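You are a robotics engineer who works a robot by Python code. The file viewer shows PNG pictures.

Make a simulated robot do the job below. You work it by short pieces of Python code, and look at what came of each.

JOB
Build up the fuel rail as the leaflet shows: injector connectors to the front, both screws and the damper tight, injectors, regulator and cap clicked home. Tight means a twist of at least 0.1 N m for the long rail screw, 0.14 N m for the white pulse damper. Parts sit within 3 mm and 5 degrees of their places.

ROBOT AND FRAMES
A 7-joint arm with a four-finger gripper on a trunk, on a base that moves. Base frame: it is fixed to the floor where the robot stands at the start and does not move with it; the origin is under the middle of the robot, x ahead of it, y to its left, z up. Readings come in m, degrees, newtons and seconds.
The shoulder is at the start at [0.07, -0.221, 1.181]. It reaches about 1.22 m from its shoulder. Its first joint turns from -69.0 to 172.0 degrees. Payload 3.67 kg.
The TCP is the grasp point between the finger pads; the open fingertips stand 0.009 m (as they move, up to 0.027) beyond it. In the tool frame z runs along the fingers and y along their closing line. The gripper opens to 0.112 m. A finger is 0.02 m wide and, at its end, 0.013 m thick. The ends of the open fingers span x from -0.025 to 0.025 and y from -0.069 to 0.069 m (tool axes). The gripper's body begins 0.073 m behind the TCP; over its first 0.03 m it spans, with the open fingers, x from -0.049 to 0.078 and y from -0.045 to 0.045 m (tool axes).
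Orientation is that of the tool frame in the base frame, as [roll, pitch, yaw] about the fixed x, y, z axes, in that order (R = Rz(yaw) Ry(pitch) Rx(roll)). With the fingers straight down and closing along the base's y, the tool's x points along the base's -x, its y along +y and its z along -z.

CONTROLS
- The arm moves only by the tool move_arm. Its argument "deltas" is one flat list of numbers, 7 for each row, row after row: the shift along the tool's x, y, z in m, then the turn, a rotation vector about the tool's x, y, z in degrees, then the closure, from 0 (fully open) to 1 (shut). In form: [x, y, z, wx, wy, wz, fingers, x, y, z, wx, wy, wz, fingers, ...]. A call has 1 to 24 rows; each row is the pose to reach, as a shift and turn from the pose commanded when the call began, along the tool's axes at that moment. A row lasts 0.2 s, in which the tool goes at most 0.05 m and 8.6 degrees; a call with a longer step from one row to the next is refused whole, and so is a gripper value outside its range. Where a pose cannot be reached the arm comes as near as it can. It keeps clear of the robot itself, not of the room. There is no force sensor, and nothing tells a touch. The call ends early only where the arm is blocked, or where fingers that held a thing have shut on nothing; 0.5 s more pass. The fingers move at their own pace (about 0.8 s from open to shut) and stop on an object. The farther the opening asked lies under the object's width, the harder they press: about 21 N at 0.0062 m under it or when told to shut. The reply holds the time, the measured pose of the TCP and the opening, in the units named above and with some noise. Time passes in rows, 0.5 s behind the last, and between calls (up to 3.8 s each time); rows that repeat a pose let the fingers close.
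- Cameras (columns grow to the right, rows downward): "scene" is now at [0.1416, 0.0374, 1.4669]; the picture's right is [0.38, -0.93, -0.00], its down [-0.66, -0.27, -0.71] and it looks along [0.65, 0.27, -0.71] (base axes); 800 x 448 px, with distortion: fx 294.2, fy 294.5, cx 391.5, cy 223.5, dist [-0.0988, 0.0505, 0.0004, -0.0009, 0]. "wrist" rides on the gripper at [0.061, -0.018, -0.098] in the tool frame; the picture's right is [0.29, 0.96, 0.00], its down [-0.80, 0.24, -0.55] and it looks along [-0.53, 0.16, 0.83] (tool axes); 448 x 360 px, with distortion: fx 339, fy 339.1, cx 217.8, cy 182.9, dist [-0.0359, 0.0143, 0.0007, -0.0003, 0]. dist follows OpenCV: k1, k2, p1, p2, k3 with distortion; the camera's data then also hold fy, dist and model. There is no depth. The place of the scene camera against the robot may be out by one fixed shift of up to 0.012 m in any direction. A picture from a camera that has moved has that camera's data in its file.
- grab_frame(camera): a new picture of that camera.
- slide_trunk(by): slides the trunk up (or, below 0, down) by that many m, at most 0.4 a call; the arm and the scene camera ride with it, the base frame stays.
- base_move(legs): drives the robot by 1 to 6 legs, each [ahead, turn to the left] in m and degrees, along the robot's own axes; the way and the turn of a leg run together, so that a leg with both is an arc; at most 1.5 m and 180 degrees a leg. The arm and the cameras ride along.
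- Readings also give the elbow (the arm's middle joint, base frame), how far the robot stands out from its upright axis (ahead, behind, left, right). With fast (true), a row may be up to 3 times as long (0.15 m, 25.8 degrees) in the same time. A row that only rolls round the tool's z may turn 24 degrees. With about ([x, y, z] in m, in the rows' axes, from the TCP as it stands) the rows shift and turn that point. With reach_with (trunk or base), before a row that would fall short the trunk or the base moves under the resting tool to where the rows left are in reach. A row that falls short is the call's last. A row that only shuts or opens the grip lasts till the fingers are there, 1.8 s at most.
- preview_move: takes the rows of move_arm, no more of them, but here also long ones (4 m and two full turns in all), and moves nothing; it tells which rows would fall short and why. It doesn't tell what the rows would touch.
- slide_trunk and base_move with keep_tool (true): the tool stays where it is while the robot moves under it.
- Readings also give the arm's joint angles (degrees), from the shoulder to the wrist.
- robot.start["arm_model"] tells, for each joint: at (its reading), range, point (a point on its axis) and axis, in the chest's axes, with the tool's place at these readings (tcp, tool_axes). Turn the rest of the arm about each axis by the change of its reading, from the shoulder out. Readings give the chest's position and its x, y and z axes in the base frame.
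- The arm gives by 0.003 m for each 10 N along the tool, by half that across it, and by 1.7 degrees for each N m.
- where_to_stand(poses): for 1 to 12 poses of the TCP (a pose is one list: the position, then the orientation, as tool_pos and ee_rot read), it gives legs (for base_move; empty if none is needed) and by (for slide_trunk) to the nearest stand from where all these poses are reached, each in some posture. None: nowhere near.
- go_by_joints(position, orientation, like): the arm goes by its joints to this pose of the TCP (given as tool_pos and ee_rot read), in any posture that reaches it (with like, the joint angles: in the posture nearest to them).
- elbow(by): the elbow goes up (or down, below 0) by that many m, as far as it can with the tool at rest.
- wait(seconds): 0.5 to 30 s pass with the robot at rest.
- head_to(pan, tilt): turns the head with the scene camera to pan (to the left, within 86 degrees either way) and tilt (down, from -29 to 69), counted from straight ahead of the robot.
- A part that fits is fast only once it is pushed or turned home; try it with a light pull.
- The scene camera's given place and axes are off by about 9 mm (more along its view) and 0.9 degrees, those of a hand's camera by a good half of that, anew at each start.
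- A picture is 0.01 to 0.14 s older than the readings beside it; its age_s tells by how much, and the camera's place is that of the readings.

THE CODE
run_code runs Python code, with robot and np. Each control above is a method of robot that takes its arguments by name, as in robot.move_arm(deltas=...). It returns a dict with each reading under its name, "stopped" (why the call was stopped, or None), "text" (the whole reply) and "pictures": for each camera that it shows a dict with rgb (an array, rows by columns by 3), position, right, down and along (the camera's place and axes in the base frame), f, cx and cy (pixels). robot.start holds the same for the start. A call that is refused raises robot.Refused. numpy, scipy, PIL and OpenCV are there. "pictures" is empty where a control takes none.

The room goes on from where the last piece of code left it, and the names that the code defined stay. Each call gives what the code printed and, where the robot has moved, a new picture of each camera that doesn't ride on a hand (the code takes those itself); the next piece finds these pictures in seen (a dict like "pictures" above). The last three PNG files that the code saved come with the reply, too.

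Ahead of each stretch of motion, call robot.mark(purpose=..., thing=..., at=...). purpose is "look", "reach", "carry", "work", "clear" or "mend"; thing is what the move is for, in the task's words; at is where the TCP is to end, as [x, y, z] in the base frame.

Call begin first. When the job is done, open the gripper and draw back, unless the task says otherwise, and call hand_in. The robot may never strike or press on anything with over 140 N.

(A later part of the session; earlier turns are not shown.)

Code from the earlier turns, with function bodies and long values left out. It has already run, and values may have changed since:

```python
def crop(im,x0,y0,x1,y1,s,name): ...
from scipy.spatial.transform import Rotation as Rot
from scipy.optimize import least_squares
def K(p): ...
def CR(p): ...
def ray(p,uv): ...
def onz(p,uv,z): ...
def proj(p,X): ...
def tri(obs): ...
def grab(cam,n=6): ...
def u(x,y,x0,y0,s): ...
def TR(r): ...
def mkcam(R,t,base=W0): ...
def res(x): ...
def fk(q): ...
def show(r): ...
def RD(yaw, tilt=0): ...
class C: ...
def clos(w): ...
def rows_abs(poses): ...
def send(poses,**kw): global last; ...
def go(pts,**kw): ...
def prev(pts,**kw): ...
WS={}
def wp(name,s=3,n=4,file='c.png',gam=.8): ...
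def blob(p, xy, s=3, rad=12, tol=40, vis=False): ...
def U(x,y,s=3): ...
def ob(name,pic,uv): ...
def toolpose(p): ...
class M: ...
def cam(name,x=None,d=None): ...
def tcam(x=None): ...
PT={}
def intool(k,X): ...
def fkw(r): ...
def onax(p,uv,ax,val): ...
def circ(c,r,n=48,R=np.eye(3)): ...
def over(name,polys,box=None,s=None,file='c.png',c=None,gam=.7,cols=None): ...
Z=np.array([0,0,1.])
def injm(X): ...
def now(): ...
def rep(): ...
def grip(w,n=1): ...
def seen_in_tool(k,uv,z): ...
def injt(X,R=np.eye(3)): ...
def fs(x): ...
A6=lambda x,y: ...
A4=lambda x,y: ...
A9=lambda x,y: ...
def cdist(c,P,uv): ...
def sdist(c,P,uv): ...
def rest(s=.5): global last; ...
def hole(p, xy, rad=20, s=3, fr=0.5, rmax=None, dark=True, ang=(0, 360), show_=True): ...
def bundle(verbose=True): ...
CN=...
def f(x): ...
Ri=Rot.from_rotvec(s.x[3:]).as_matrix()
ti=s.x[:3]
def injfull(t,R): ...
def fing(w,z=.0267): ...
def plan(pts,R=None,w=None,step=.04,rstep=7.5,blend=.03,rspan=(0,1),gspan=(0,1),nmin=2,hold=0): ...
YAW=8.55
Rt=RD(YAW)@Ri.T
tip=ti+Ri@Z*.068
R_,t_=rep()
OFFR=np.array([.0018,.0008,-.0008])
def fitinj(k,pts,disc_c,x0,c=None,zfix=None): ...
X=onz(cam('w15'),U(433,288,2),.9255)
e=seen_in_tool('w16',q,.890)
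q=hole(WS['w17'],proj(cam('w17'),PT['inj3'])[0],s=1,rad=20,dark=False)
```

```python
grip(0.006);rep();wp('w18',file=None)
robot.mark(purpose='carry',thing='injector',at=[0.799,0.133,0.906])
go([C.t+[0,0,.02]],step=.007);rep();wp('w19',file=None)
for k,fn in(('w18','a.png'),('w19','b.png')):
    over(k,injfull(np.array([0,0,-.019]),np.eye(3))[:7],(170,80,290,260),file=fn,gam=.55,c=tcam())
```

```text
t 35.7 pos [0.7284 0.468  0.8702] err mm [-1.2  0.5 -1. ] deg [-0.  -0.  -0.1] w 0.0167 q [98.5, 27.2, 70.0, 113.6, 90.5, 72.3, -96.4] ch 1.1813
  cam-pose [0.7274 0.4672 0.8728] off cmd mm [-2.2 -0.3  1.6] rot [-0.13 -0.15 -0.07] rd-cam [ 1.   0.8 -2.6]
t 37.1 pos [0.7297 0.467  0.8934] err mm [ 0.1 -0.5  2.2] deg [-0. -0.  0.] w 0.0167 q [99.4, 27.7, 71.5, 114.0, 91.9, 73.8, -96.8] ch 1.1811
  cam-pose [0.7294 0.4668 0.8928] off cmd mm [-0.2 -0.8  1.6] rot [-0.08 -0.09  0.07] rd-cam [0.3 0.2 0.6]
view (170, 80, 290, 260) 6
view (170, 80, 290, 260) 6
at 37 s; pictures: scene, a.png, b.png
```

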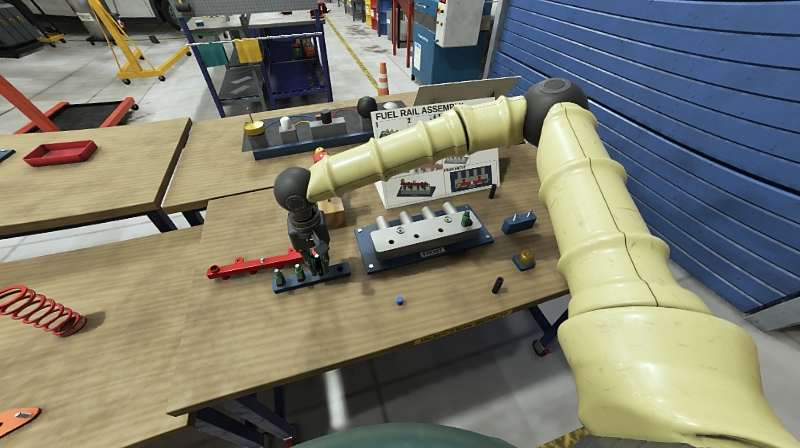

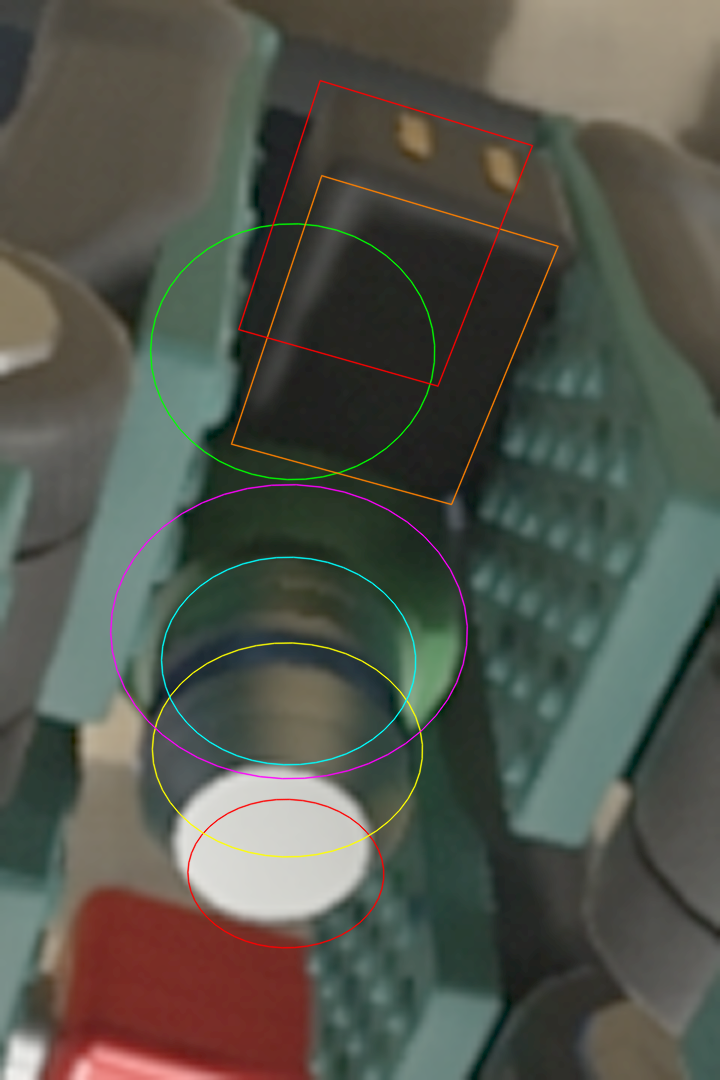

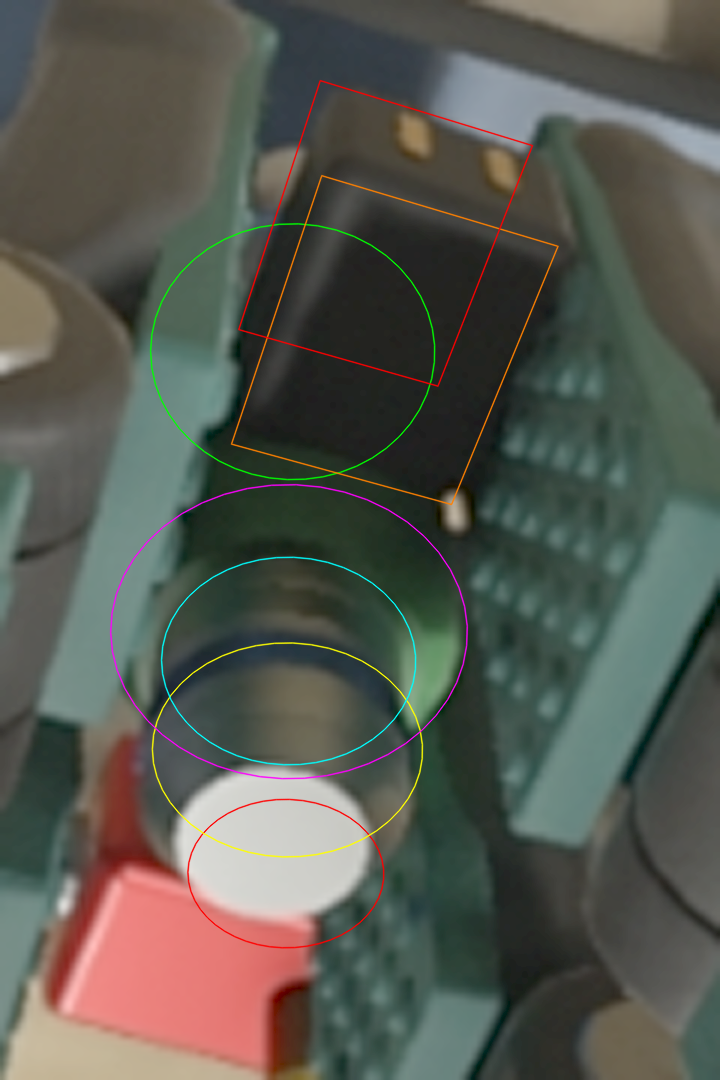

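```python
B=lambda x,y:u(x,y,170,80,6)
# reference: features of the upright injector in w17, lifted to 3D on the model
tc=tcam();t17=seen_in_tool('w17',B(281,872),.890)
REF={'disc':np.zeros(3)}
for n,xy in dict(pa=(389,150),pb=(479,177)).items(): REF[n]=onax(tc,B(*xy),2,t17[2]+.029)-t17
for n,xy in dict(FL=(318,197),BL=(232,450),BR=(447,505)).items(): REF[n]=onax(tc,B(*xy),2,t17[2]+.0222)-t17
REF['ring']=onax(tc,B(285,672),2,t17[2]+.008)-t17
print(REF)
def fithand(obs,zt):
    def f(x):
        R=Rot.from_rotvec(x[3:]).as_matrix()
        g=x[:3]+R@Z*(.02-x[2])
        return np.r_[(proj(tcam(),[x[:3]+R@REF[n] for n in obs])-np.array(list(obs.values()))).ravel()/.6,g[:2]/.0004,(x[2]-zt)/.001]
    s=least_squares(f,[0,0,zt,0,0,0],x_scale=[.001]*3+[.02]*3);R=Rot.from_rotvec(s.x[3:]).as_matrix()
    print('fit',s.x[:3],np.degrees(s.x[3:]).round(1),s.fun.round(1),'tip',s.x[:3]+R@Z*.068);return s.x[:3],R
ti,Ri=fithand({n:B(*a) for n,a in dict(disc=(272,843),pa=(412,135),pb=(498,169),FL=(345,185),BL=(240,428),BR=(447,492),ring=(280,645)).items()},-.0185)
```

```text
{'disc': array([0., 0., 0.]), 'pa': array([ 0.0252, -0.0021,  0.029 ]), 'pb': array([0.0252, 0.0029, 0.029 ]), 'FL': array([ 0.0242, -0.0058,  0.0222]), 'BL': array([ 0.0091, -0.0058,  0.0222]), 'BR': array([0.0093, 0.0064, 0.0222]), 'ring': array([ 0.0057, -0.0016,  0.008 ])}
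fit [ 0.0008 -0.001  -0.0177] [-1.1  0.   3. ] [-0.4 -0.7 -0.2  1.6  0.   0.9 -1.1 -1.   0.2 -0.2  0.5  0.3  1.1  0.1  2.  -0.8  0.8] tip [0.0008 0.0002 0.0503]
at 37 s; pictures: none, as the robot has not moved
```

```python
OFFM=np.array([.0015,.0015,-.001])
def carry_inj(h):
    global Rt,tip
    Rt=RD(YAW)@Ri.T;tip=ti+Ri@Z*.068
    tg=PT[h]+.006*Z-Rt@tip+OFFM
    go([np.r_[C.t[:2],.965],np.r_[tg[:2],.965],tg],R=Rt,blend=.04,step=.045,rspan=(.1,.8),hold=1);R_,t_=rep();print('tip',t_+R_@tip-PT[h])
carry_inj('h3');wp('w20',file=None)
over('w20',[circ(PT[k],.007) for k in('h1','h2','h3')]+injfull(PT['h4']+.0557*Z,RD(YAW))[:7],file='a.png',s=3)
```

```text
t 40.8 pos [0.7977 0.1339 0.9234] err mm [-3.3 -1.8 -1.6] deg [0.21 0.24 0.03] w 0.0167 q [105.2, 62.2, 67.4, 116.6, 91.6, 79.4, -131.5] ch 1.1811
  cam-pose [0.7995 0.1329 0.9241] off cmd mm [-1.5 -2.8 -1. ] rot [ 0.04  0.07 -0.03] rd-cam [-1.8  1.  -0.7]
tip [-0.0001 -0.0013  0.004 ]
view (0, 0, 448, 360) 3
at 41 s; pictures: scene, a.png
```

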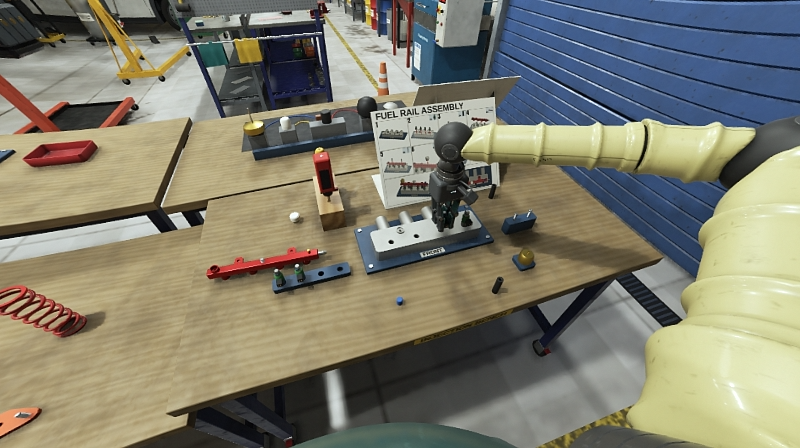

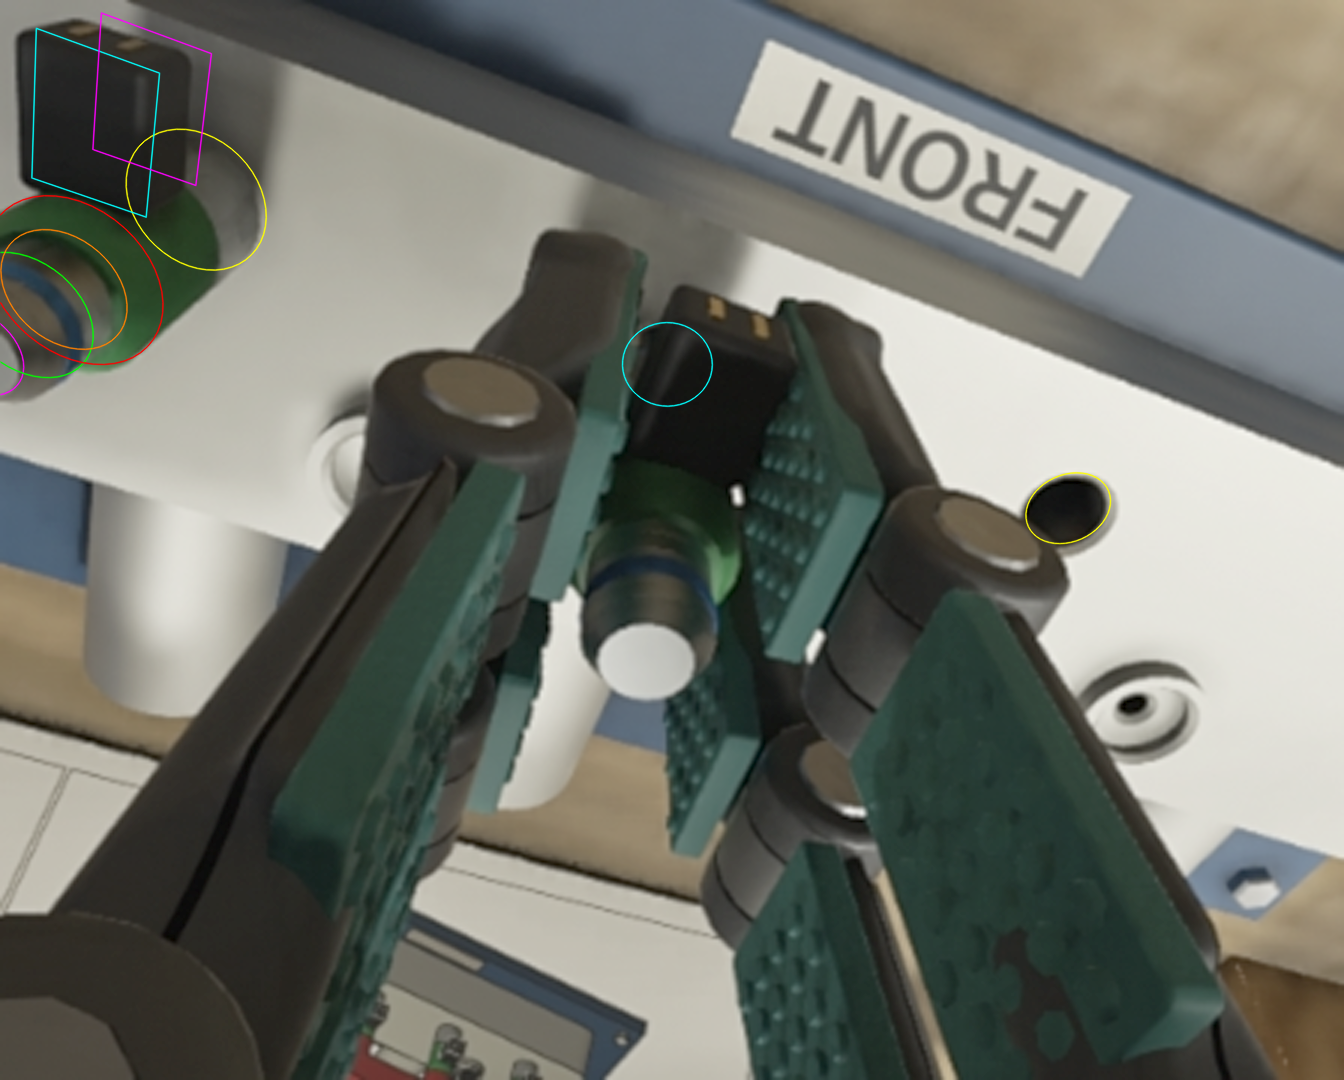

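```python
robot.mark(purpose='work',thing='injector',at=[0.799,0.133,0.907])
go([C.t+[0,.0012,-.003],C.t+[0.0005,.0012,-.0225]],step=.006,blend=.002,hold=1);R_,t_=rep();print('tip',t_+R_@tip-PT['h3']);wp('w21',file=None)
over('w21',[circ(PT[k],.007) for k in('h1','h2','h3')],file='a.png',s=2)
if (t_+R_@tip-PT['h3'])[2]<-.0105:
    go([C.t+[0,0,.009]],step=.006,hold=1);R_,t_=rep();print('tip',t_+R_@tip-PT['h3']);wp('w22',file=None)
    over('w22',[circ(PT[k],.007) for k in('h1','h2','h3')],file='b.png',s=2,c=cam('w21'))
```

```text
t 42.5 pos [0.7988 0.1349 0.9065] err mm [-2.7 -2.   4. ] deg [ 0.03  0.1  -0.17] w 0.0167 q [104.2, 61.7, 66.5, 116.3, 90.7, 78.2, -131.2] ch 1.18
  cam-pose [0.7983 0.1341 0.9082] off cmd mm [-3.2 -2.8  5.7] rot [-0.2   0.1  -0.03] rd-cam [ 0.5  0.8 -1.7]
tip [-0.0013 -0.0003 -0.0118]
view (0, 0, 448, 360) 2
t 43.4 pos [0.7989 0.1349 0.9065] err mm [-2.6 -2.  -5. ] deg [ 0.01  0.2  -0.07] w 0.0167 q [104.4, 61.8, 66.4, 116.4, 90.8, 78.2, -131.1] ch 1.1797
  cam-pose [0.7983 0.1341 0.9082] off cmd mm [-3.2 -2.8 -3.3] rot [-0.19  0.21 -0.03] rd-cam [ 0.6  0.8 -1.7]
tip [-0.0013 -0.0003 -0.0118]
view (0, 0, 448, 360) 2
at 43 s; pictures: scene, a.png, b.png
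```

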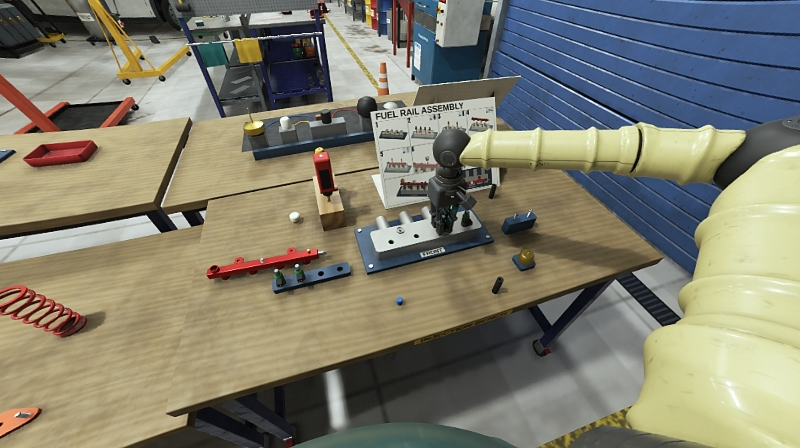

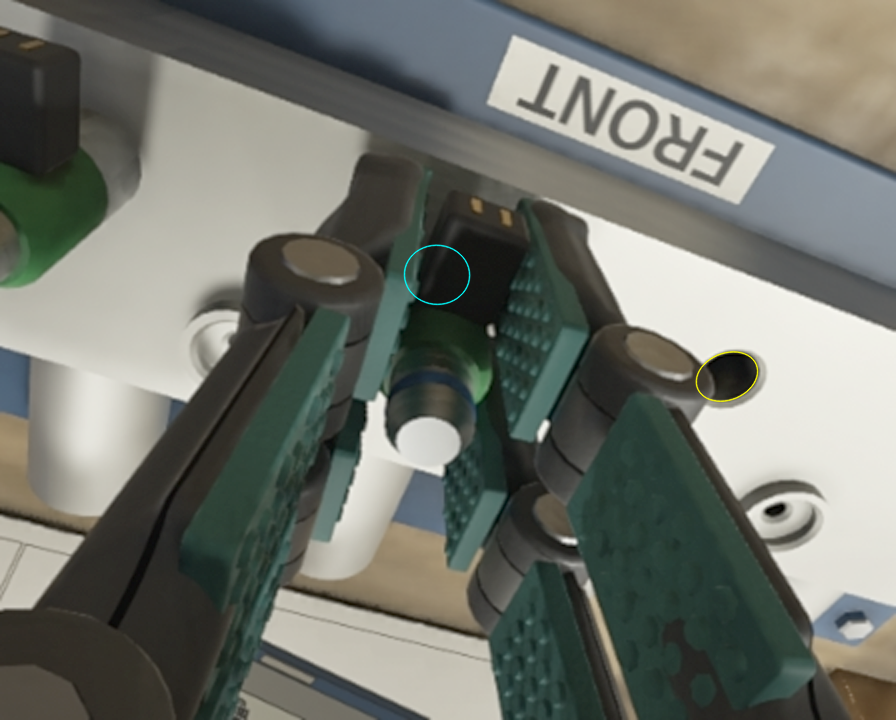

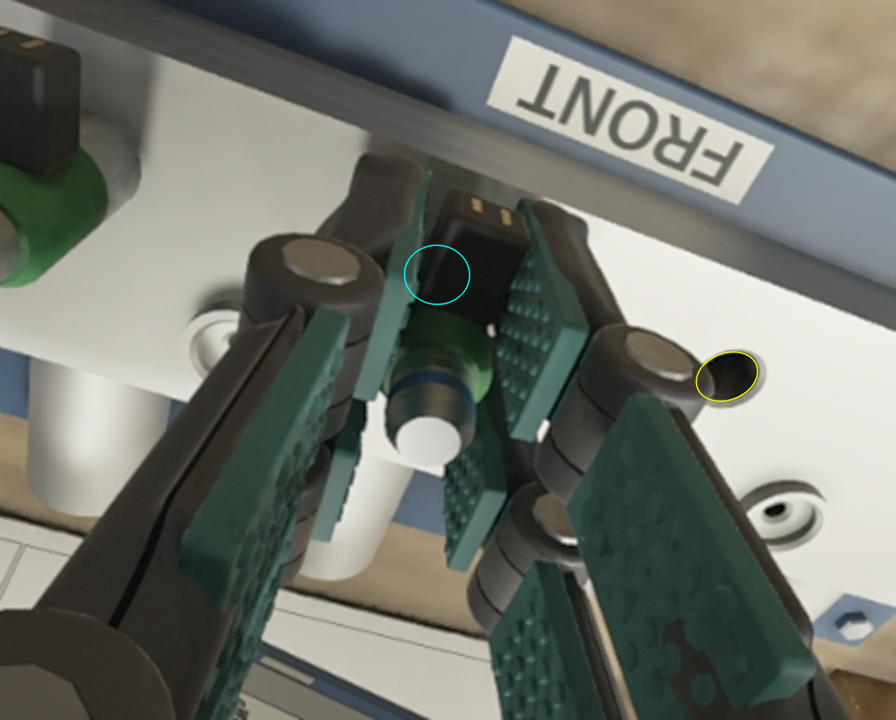

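```python
def release(w,dz=-.003,thing='injector'):
    robot.mark(purpose='clear',thing=thing,at=[float(x) for x in C.t+[0,0,.05]])
    send([(C.t+[0,0,dz],C.R,C.g),(C.t+[0,0,dz],C.R,clos(w))])
def fetch_inj(X,tag):
    robot.mark(purpose='reach',thing='injector',at=[float(X[0]),float(X[1]),0.872])
    go([np.r_[C.t[:2],.995],np.r_[X[:2],.985]+OFFR,np.r_[X[:2],.895]+OFFR],R=RD(8.6),rspan=(.12,.7),blend=.035,step=.048,hold=1);rep();p=wp(tag+'a',file=None)
    q=hole(p,proj(cam(p),X)[0],s=1,rad=18,dark=False);e=seen_in_tool(tag+'a',q,.890);print(e);e[2]=0
    assert np.linalg.norm(e)<.004
    go([C.t+C.R@e+[0,0,-.023]],w=.023,step=.012,gspan=(.5,1),hold=1);rep();p=wp(tag+'b',file=None)
    q=hole(p,proj(cam(p),X)[0],s=1,rad=22,dark=False);e=seen_in_tool(tag+'b',q,.890);print(e)
    assert np.linalg.norm(e[:2])<.0016
    grip(0.006);R_,t_=rep()
    robot.mark(purpose='carry',thing='injector',at=[float(x) for x in DEST+.037*Z])
    go([C.t+[0,0,.02]],step=.007);rep();wp(tag+'c',file=None)
    over(tag+'c',[],(170,80,290,260),file='a.png',gam=.55,c=tcam())
release(.034);wp('w23',file=None)
DEST=PT['h2'];fetch_inj(PT['inj2'],'i2')
```

```text
t 44.1 pos [0.8002 0.1368 0.9094] err mm [-1.3 -0.1  0.9] deg [ 0.09  0.32 -0.17] w 0.0344 q [104.4, 61.6, 66.5, 116.3, 91.0, 78.3, -131.1] ch 1.1807
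t 48.5 pos [0.7216 0.5178 0.8966] err mm [-1.1  0.1  2.4] deg [-0.1  -0.02  0.1 ] w 0.0344 q [100.0, 21.8, 71.4, 110.8, 93.7, 73.1, -94.6] ch 1.1814
  cam-pose [0.721  0.5169 0.8973] off cmd mm [-1.7 -0.8  3.1] rot [-0.25  0.05  0.04] rd-cam [ 0.6  0.9 -0.7]
hole [217.9458 175.7911] shift [-1.1  1. ] dia [22.8 26.7]
[-0.0005 -0.0002  0.0073]
t 49.3 pos [0.7225 0.5181 0.8731] err mm [-0.7  0.5  1.9] deg [-0.11  0.08  0.1 ] w 0.0232 q [98.2, 21.6, 70.8, 110.3, 91.8, 72.3, -94.4] ch 1.1815
  cam-pose [0.7216 0.5179 0.8732] off cmd mm [-1.6  0.3  2. ] rot [-0.27  0.04  0.04] rd-cam [ 0.9  0.2 -0.1]
hole [215.0166 217.7303] shift [1.4 0.8] dia [25.  32.1]
[ 0.0007 -0.0004 -0.0168]
t 49.9 pos [0.7227 0.5179 0.8729] err mm [-0.5  0.3  1.7] deg [-0.11  0.08  0.1 ] w 0.0167 q [98.2, 21.6, 70.7, 110.3, 91.8, 72.3, -94.4] ch 1.1813
  cam-pose [0.7218 0.5178 0.873 ] off cmd mm [-1.4  0.2  1.8] rot [-0.25  0.06  0.04] rd-cam [ 0.9  0.1 -0.1]
t 51.2 pos [0.7225 0.5174 0.8923] err mm [-0.7 -0.2  1.1] deg [0.  0.  0.1] w 0.0167 q [99.6, 22.0, 71.6, 110.8, 93.3, 73.1, -94.7] ch 1.1813
  cam-pose [0.7222 0.5161 0.8938] off cmd mm [-1.  -1.5  2.6] rot [-0.16  0.05  0.12] rd-cam [ 0.3  1.3 -1.5]
view (170, 80, 290, 260) 6
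at 51 s; pictures: scene, a.png
```

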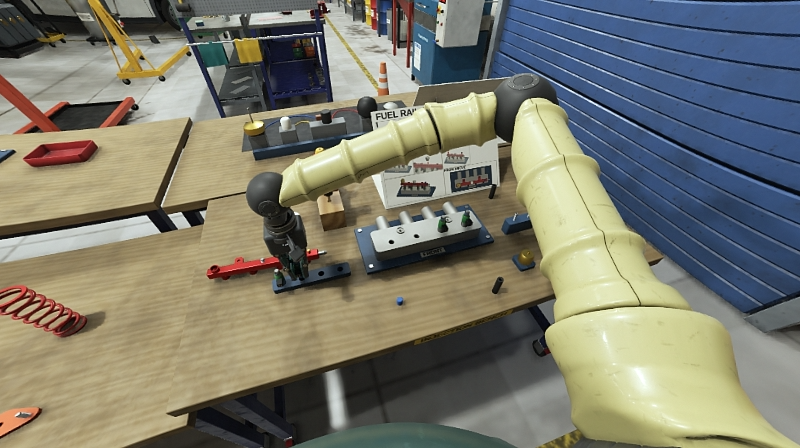

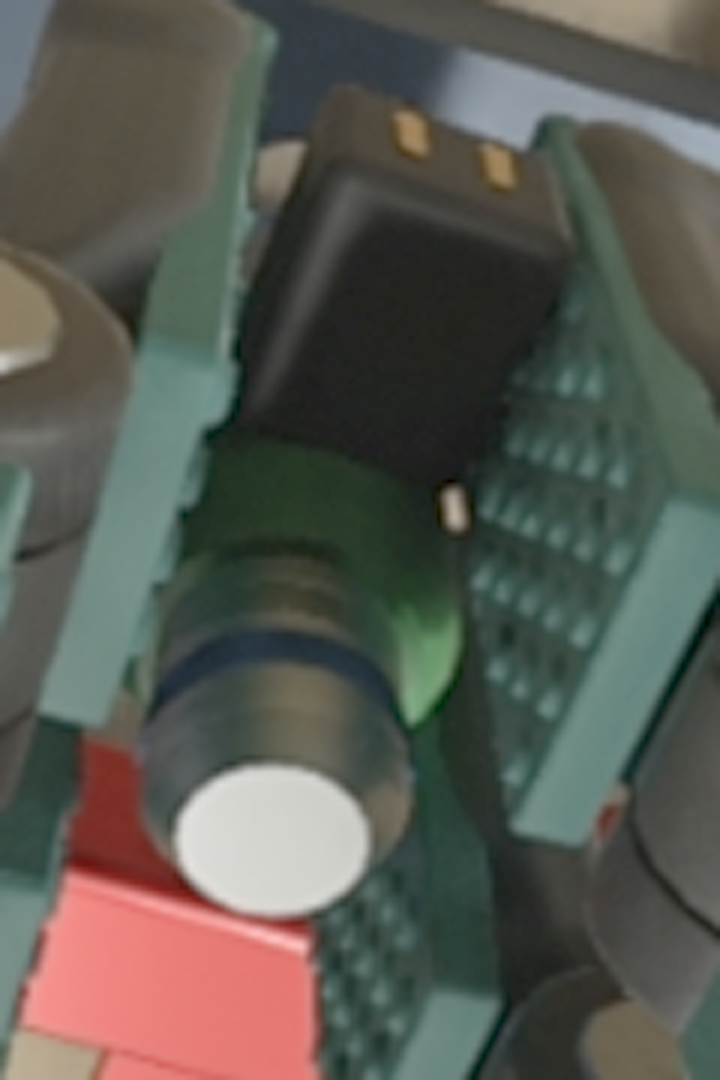

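```python
ti,Ri=fithand({n:B(*a) for n,a in dict(disc=(272,841),pa=(410,132),pb=(497,165),FL=(343,183),BL=(240,426),BR=(446,490),ring=(280,644)).items()},-.0178)
OFFM=np.array([.0018,.0016,0.])
def seat_inj(h,tag):
    R_,t_=now();e=t_+R_@tip-PT[h];assert np.linalg.norm(e[:2])<.004
    robot.mark(purpose='work',thing='injector',at=[float(x) for x in PT[h]+.037*Z])
    c=-e*.8
    go([C.t+[c[0],c[1],-.003],C.t+[c[0],c[1],-e[2]-.0185]],step=.006,blend=.002,hold=1);R_,t_=rep();print('tip',t_+R_@tip-PT[h]);wp(tag+'e',file=None)
    assert (t_+R_@tip-PT[h])[2]<-.0100
    go([C.t+[0,0,.009]],step=.006,hold=1);R_,t2=rep();print('tip',t2+R_@tip-PT[h]);wp(tag+'f',file=None)
    over(tag+'f',[circ(PT[k],.007) for k in('h1','h2','h3')],file='b.png',s=2)
carry_inj('h2');wp('i2d',file=None)
over('i2d',[circ(PT[k],.007) for k in('h1','h2')]+injfull(PT['h3']+.0557*Z,RD(YAW))[:7],file='a.png',s=3)
seat_inj('h2','i2')
```

```text
fit [ 0.0006 -0.0009 -0.0173] [-1.   0.5  2.7] [-0.3 -0.7 -0.1  1.7 -0.2  1.2 -1.1 -0.8  0.1 -0.3  0.6 -0.   1.  -0.1  2.2 -0.8  0.5] tip [0.0011 0.0002 0.0507]
t 54.7 pos [0.7898 0.2059 0.9258] err mm [-0.8 -1.4 -0.7] deg [ 0.1   0.36 -0.1 ] w 0.0167 q [104.6, 55.4, 68.0, 117.8, 92.1, 78.1, -123.4] ch 1.1802
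  cam-pose [0.7896 0.2044 0.9268] off cmd mm [-1.  -2.9  0.2] rot [-0.18  0.28 -0.15] rd-cam [ 0.2  1.5 -1. ]
tip [ 0.0006 -0.0015  0.0062]
view (0, 0, 448, 360) 3
t 56.4 pos [0.7879 0.2054 0.9075] err mm [-2.2 -3.1  5.7] deg [-0.09 -0.19 -0.2 ] w 0.0167 q [103.6, 55.1, 67.0, 117.9, 90.3, 76.7, -122.6] ch 1.1813
  cam-pose [0.7872 0.2054 0.9093] off cmd mm [-2.9 -3.1  7.4] rot [-0.2  -0.28 -0.17] rd-cam [ 0.7 -0.  -1.8]
tip [-0.0013 -0.0005 -0.0113]
t 57.1 pos [0.788  0.2054 0.9075] err mm [-2.1 -3.1 -3.3] deg [-0.03  0.02 -0.2 ] w 0.0167 q [103.8, 55.1, 66.9, 118.0, 90.6, 76.8, -122.7] ch 1.1818
  cam-pose [0.7872 0.2043 0.9084] off cmd mm [-2.9 -4.2 -2.4] rot [-0.29 -0.03 -0.18] rd-cam [ 0.8  1.1 -0.9]
tip [-0.0015 -0.0017 -0.0121]
view (0, 0, 448, 360) 2
at 57 s; pictures: scene, a.png, b.png
```

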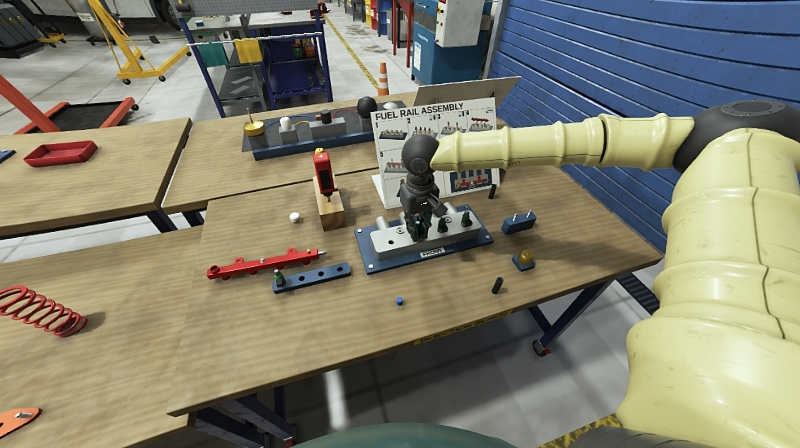

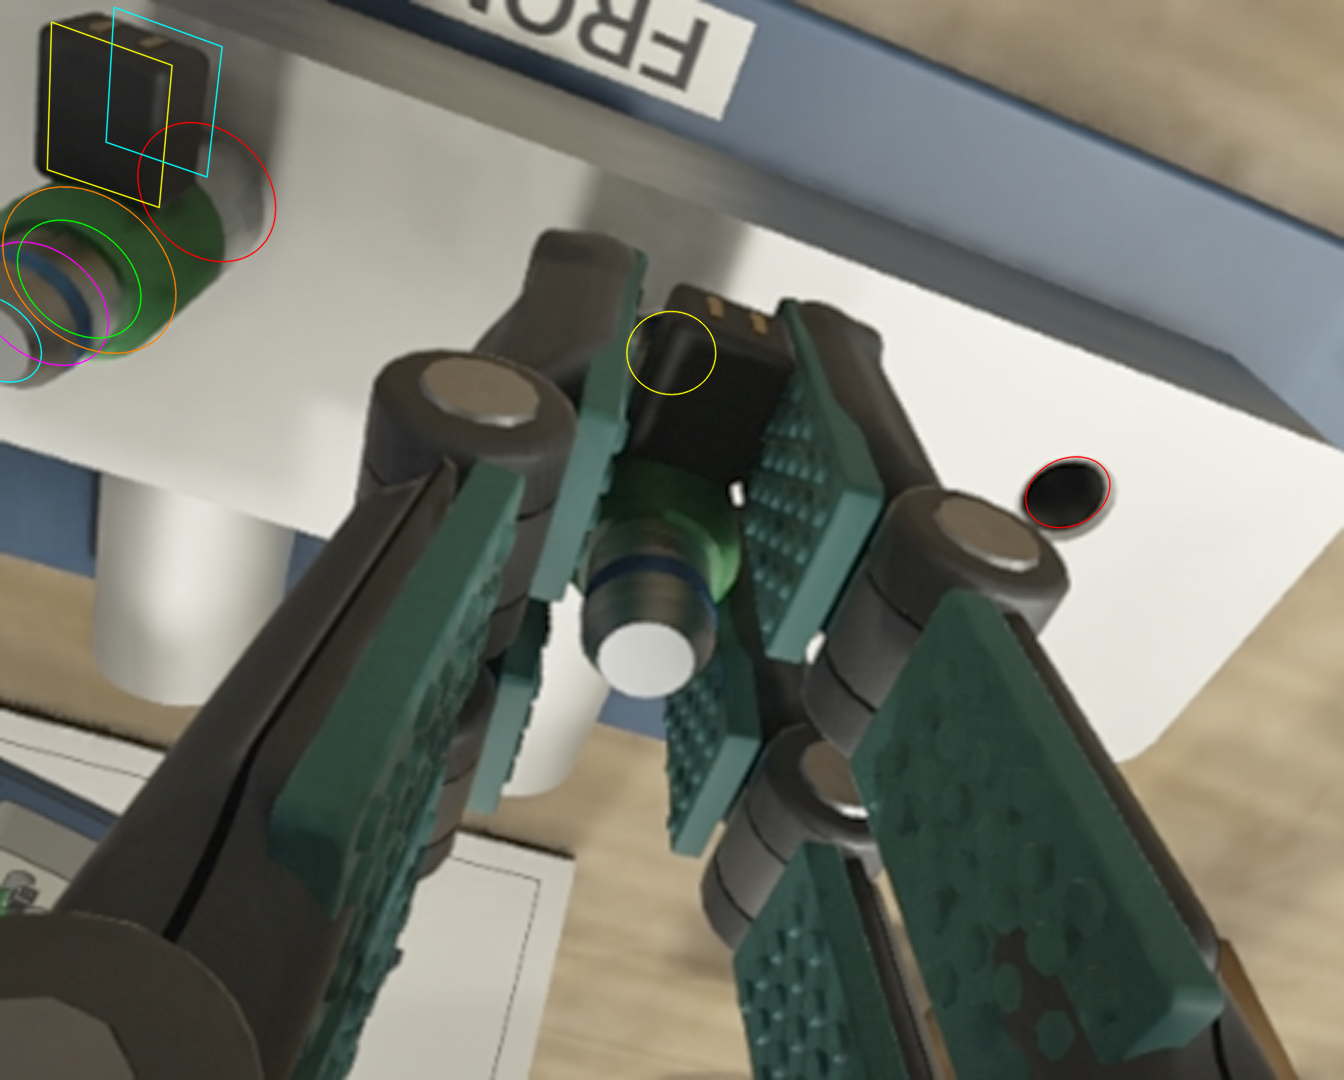

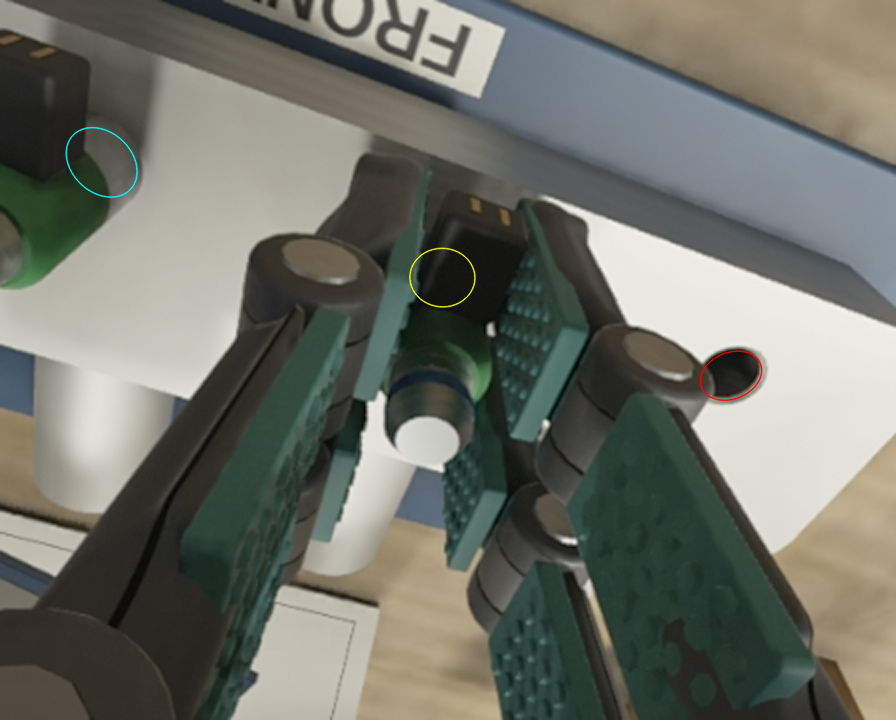

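```python
release(.034);wp('i2g',file=None)
PT['inj1']=2*PT['inj2']-PT['inj3']
DEST=PT['h1'];fetch_inj(PT['inj1'],'i1')
```

```text
t 57.8 pos [0.7892 0.2073 0.909 ] err mm [-0.9 -1.2  1.2] deg [-0.03  0.02 -0.3 ] w 0.0342 q [103.8, 55.1, 66.9, 117.8, 90.6, 76.7, -122.7] ch 1.1821
t 62.0 pos [0.7122 0.567  0.8947] err mm [-2.8 -0.1  0.5] deg [0.08 0.11 0.1 ] w 0.0342 q [100.0, 16.4, 71.8, 107.5, 94.9, 72.5, -92.8] ch 1.1803
  cam-pose [0.7127 0.5656 0.8967] off cmd mm [-2.2 -1.5  2.5] rot [-0.12 -0.05  0.16] rd-cam [-0.5  1.4 -2. ]
hole [219.0649 178.5273] shift [-1.9  1.7] dia [22.2 26.6]
[-0.0015  0.0002  0.0067]
t 62.8 pos [0.7168 0.5686 0.8709] err mm [ 0.4  1.1 -0.3] deg [0.07 0.21 0.1 ] w 0.0235 q [98.6, 15.9, 70.5, 106.6, 93.3, 71.2, -92.9] ch 1.1803
  cam-pose [0.7161 0.5679 0.8717] off cmd mm [-0.3  0.3  0.5] rot [ 0.02  0.01 -0.  ] rd-cam [ 0.7  0.7 -0.8]
hole [216.6916 215.0691] shift [1.2 2.7] dia [25.2 32.9]
[ 0.0022 -0.0005 -0.0183]
Traceback (most recent call last):
  File "code38", line 4, in <module>
    DEST=PT['h1'];fetch_inj(PT['inj1'],'i1')
                  ~~~~~~~~~^^^^^^^^^^^^^^^^^
  File "code36", line 12, in fetch_inj
    assert np.linalg.norm(e[:2])<.0016
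           ^^^^^^^^^^^^^^^^^^^^^^^^^^^
AssertionError
at 63 s; pictures: scene
```

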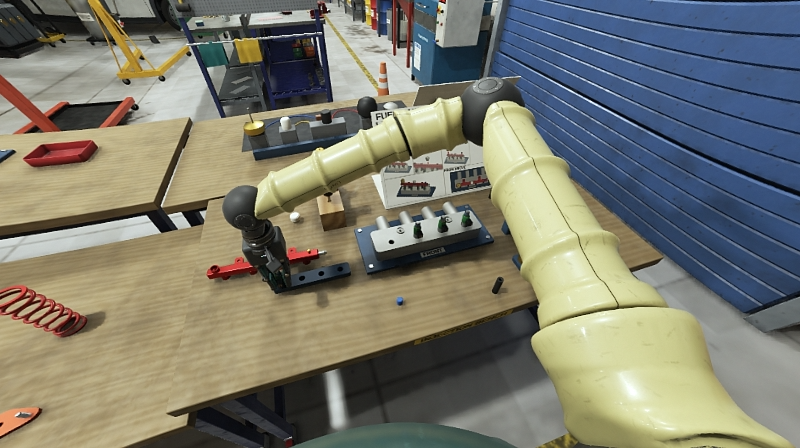

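```python
tt=C.t+C.R@np.array([.0014,-.0003,0])
send([(tt,C.R,C.g),(tt,C.R,clos(.006))]);rep()
robot.mark(purpose='carry',thing='injector',at=[float(x) for x in DEST+.037*Z])
go([C.t+[0,0,.02]],step=.007);rep();wp('i1c',file=None)
over('i1c',[],(170,80,290,260),file='a.png',gam=.55,c=tcam())
over('i1a',[],file='b.png',s=3)
```

```text
t 63.7 pos [0.7127 0.5679 0.8719] err mm [-2.4  0.9  0.7] deg [0.08 0.11 0.1 ] w 0.0167 q [98.7, 16.0, 70.5, 106.9, 93.3, 71.2, -92.7] ch 1.1803
  cam-pose [0.7132 0.5661 0.8727] off cmd mm [-1.9 -0.9  1.5] rot [-0.08  0.11  0.13] rd-cam [-0.5  1.8 -0.8]
t 65.2 pos [0.7141 0.5669 0.8913] err mm [-1.  -0.1  0.1] deg [0.07 0.21 0.1 ] w 0.0167 q [99.9, 16.2, 71.4, 107.2, 94.8, 72.1, -92.9] ch 1.1802
  cam-pose [0.7135 0.5673 0.8927] off cmd mm [-1.6  0.3  1.5] rot [0.   0.   0.11] rd-cam [ 0.6 -0.4 -1.4]
view (170, 80, 290, 260) 6
view (0, 0, 448, 360) 3
at 65 s; pictures: scene, a.png, b.png
```

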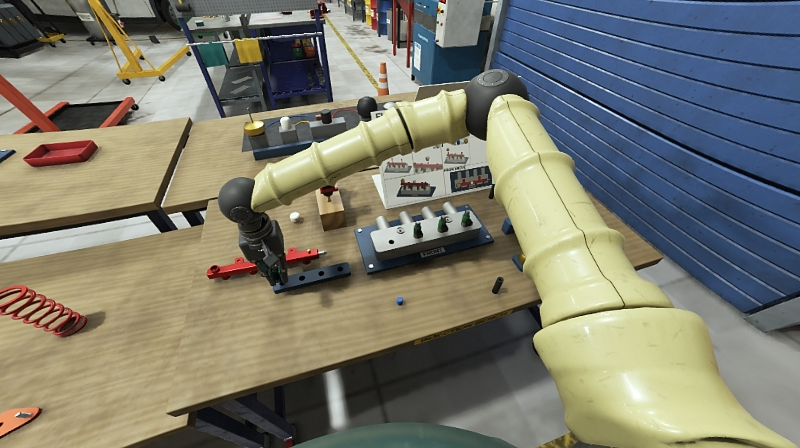

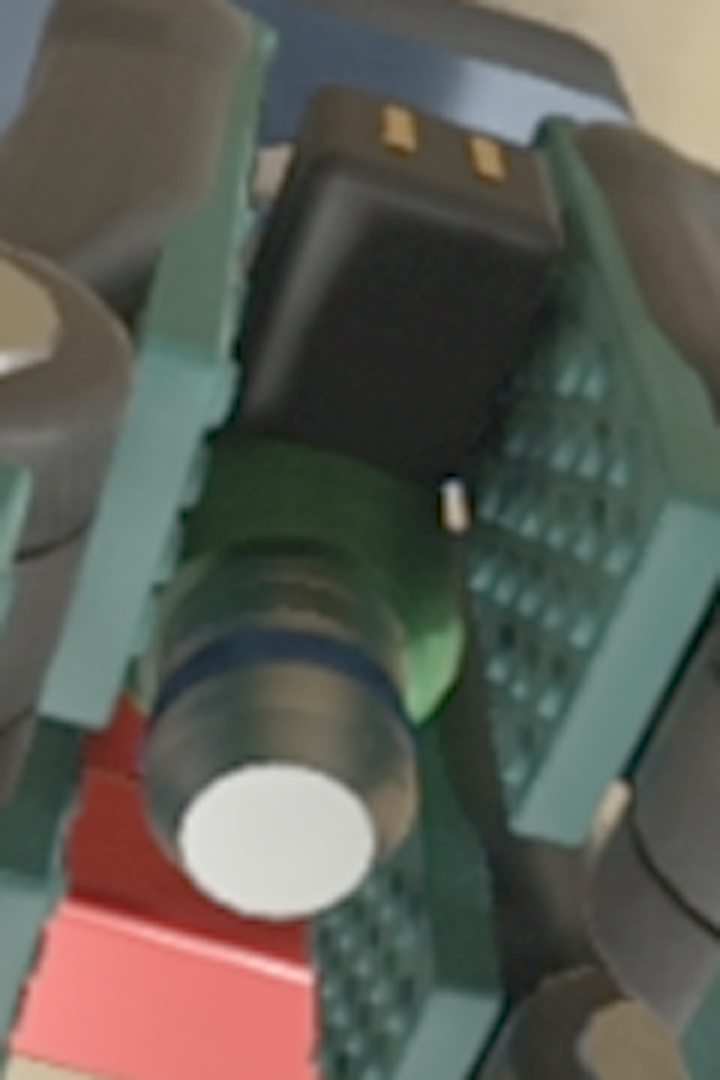

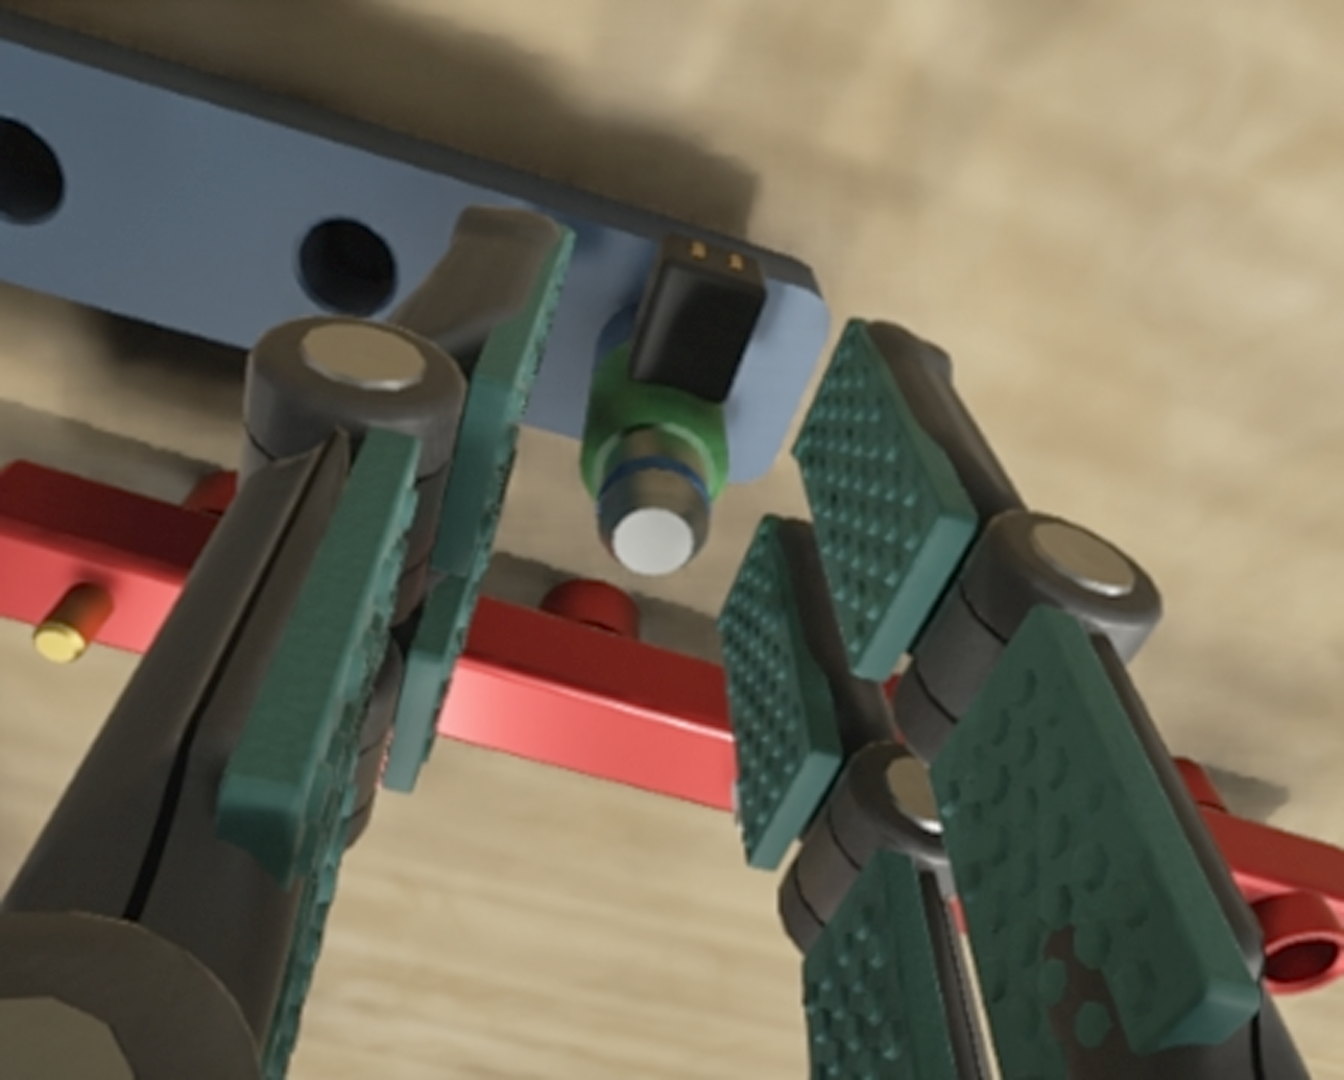

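```python
ti,Ri=fithand({n:B(*a) for n,a in dict(disc=(276,841),pa=(399,127),pb=(487,159),FL=(333,180),BL=(238,425),BR=(444,487),ring=(282,644)).items()},-.0178)
PT['h1']=2*PT['h2']-PT['h3']+[-.001,-.0004,0];print(PT['h1'])
carry_inj('h1');wp('i1d',file=None)
over('i1d',[circ(PT[k],.007) for k in('h1',)]+injfull(PT['h2']+[-.001,-.0004,.0557],RD(YAW))[:7],file='a.png',s=3)
seat_inj('h1','i1')
```

```text
fit [ 0.0008 -0.0008 -0.0174] [-0.6  0.3  1.4] [-0.1 -0.8  0.1  2.   0.   1.2 -1.1 -0.6 -0.2  0.1  0.8 -0.4  0.7 -0.3  2.4 -0.9  0.4] tip [ 0.0011 -0.0001  0.0506]
[0.7765 0.2761 0.87  ]
t 68.7 pos [0.7787 0.2786 0.9263] err mm [-0.3  0.2 -0.3] deg [ 0.1  -0.12 -0.34] w 0.0167 q [105.0, 47.9, 67.7, 117.7, 93.4, 76.0, -115.1] ch 1.1807
  cam-pose [0.7791 0.2787 0.9263] off cmd mm [ 0.1  0.3 -0.2] rot [-0.16  0.03 -0.27] rd-cam [-0.4 -0.1 -0. ]
tip [0.0018 0.0017 0.0058]
view (0, 0, 448, 360) 3
t 70.4 pos [0.7774 0.2781 0.9065] err mm [-0.2  1.   4.2] deg [ 0.35 -0.38 -0.24] w 0.0167 q [103.1, 48.2, 67.7, 117.9, 91.4, 75.0, -114.7] ch 1.1817
  cam-pose [0.7768 0.2755 0.9096] off cmd mm [-0.8 -1.5  7.3] rot [ 0.03 -0.37 -0.16] rd-cam [ 0.6  2.6 -3.1]
tip [-0.0001 -0.0013 -0.011 ]
t 71.1 pos [0.7774 0.2781 0.9065] err mm [-0.2  1.  -4.8] deg [ 0.33 -0.28 -0.24] w 0.0167 q [103.4, 48.2, 67.6, 118.1, 91.4, 75.0, -114.6] ch 1.1819
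  cam-pose [0.7768 0.2755 0.9096] off cmd mm [-0.8 -1.6 -1.7] rot [ 0.05 -0.35 -0.16] rd-cam [ 0.6  2.6 -3.1]
tip [-0.0002 -0.0013 -0.011 ]
view (0, 0, 448, 360) 2
at 71 s; pictures: scene, a.png, b.png
```

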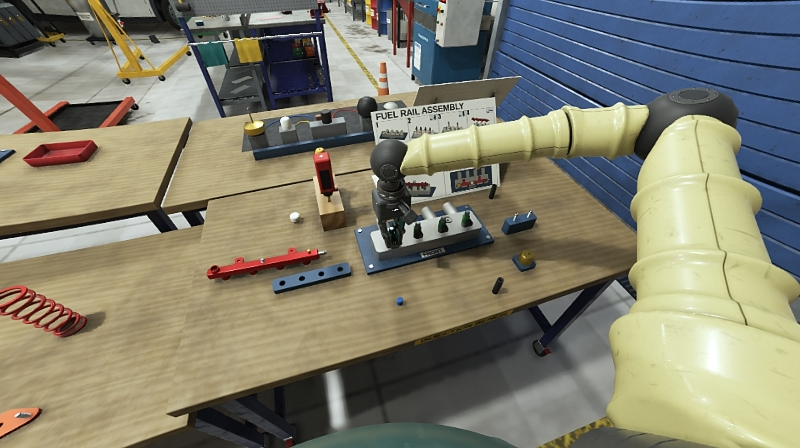

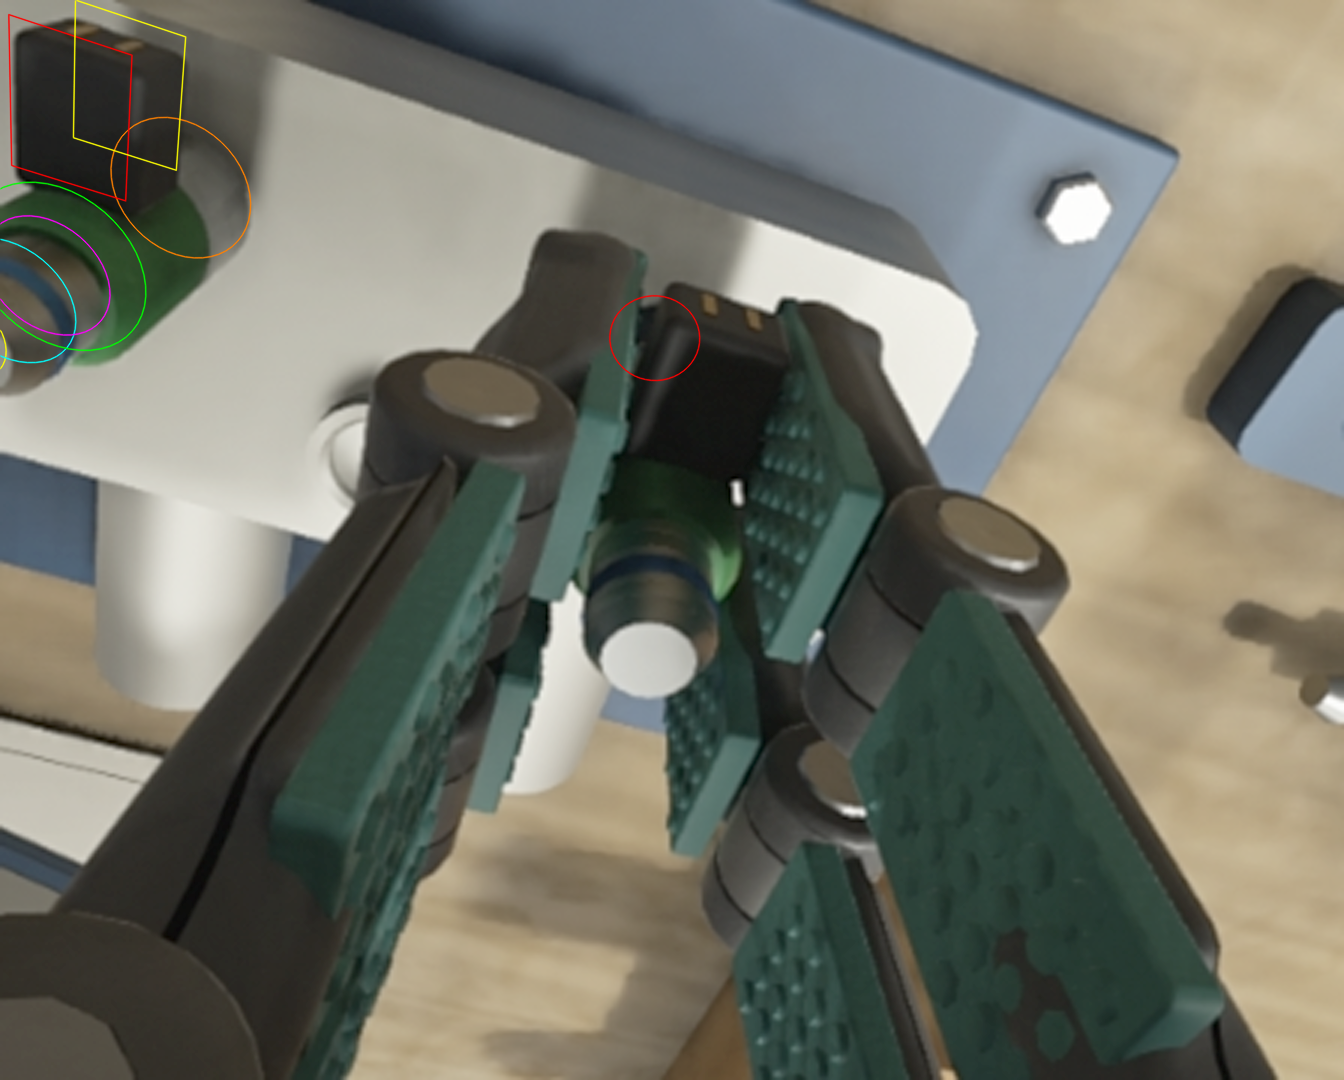

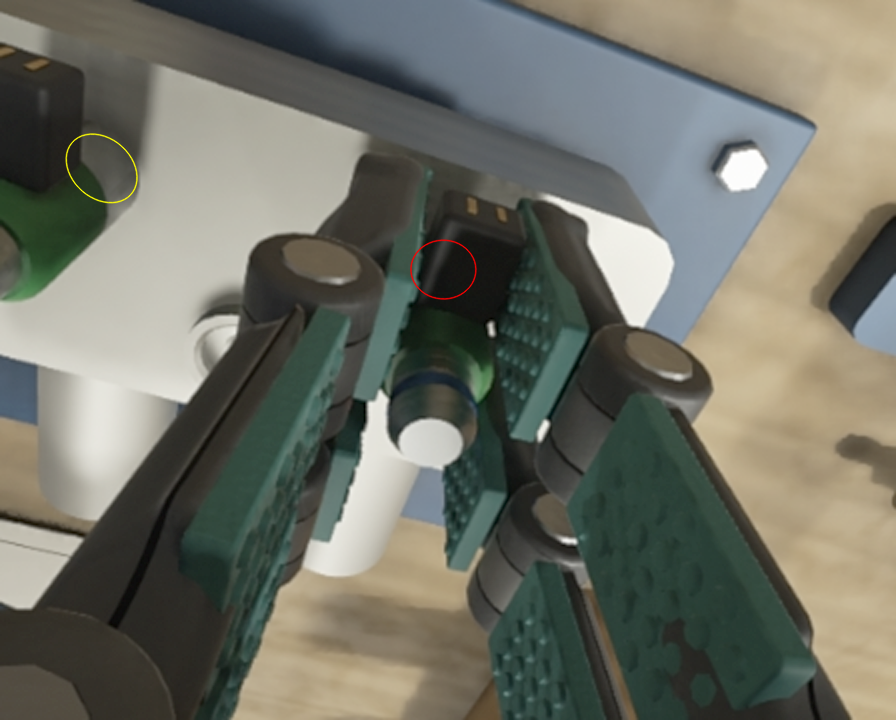

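```python
S5=grab('scene');crop(S5['rgb'],465,170,555,305,8,'a.png')
over('w10',[],(370,150,430,210),file='b.png',s=14,gam=1.3)
over('w20',[],(350,205,415,270),file='c.png',s=14,gam=1.3)
```

```text
view (370, 150, 430, 210) 14
view (350, 205, 415, 270) 14
at 71 s; pictures: a.png, b.png, c.png
```

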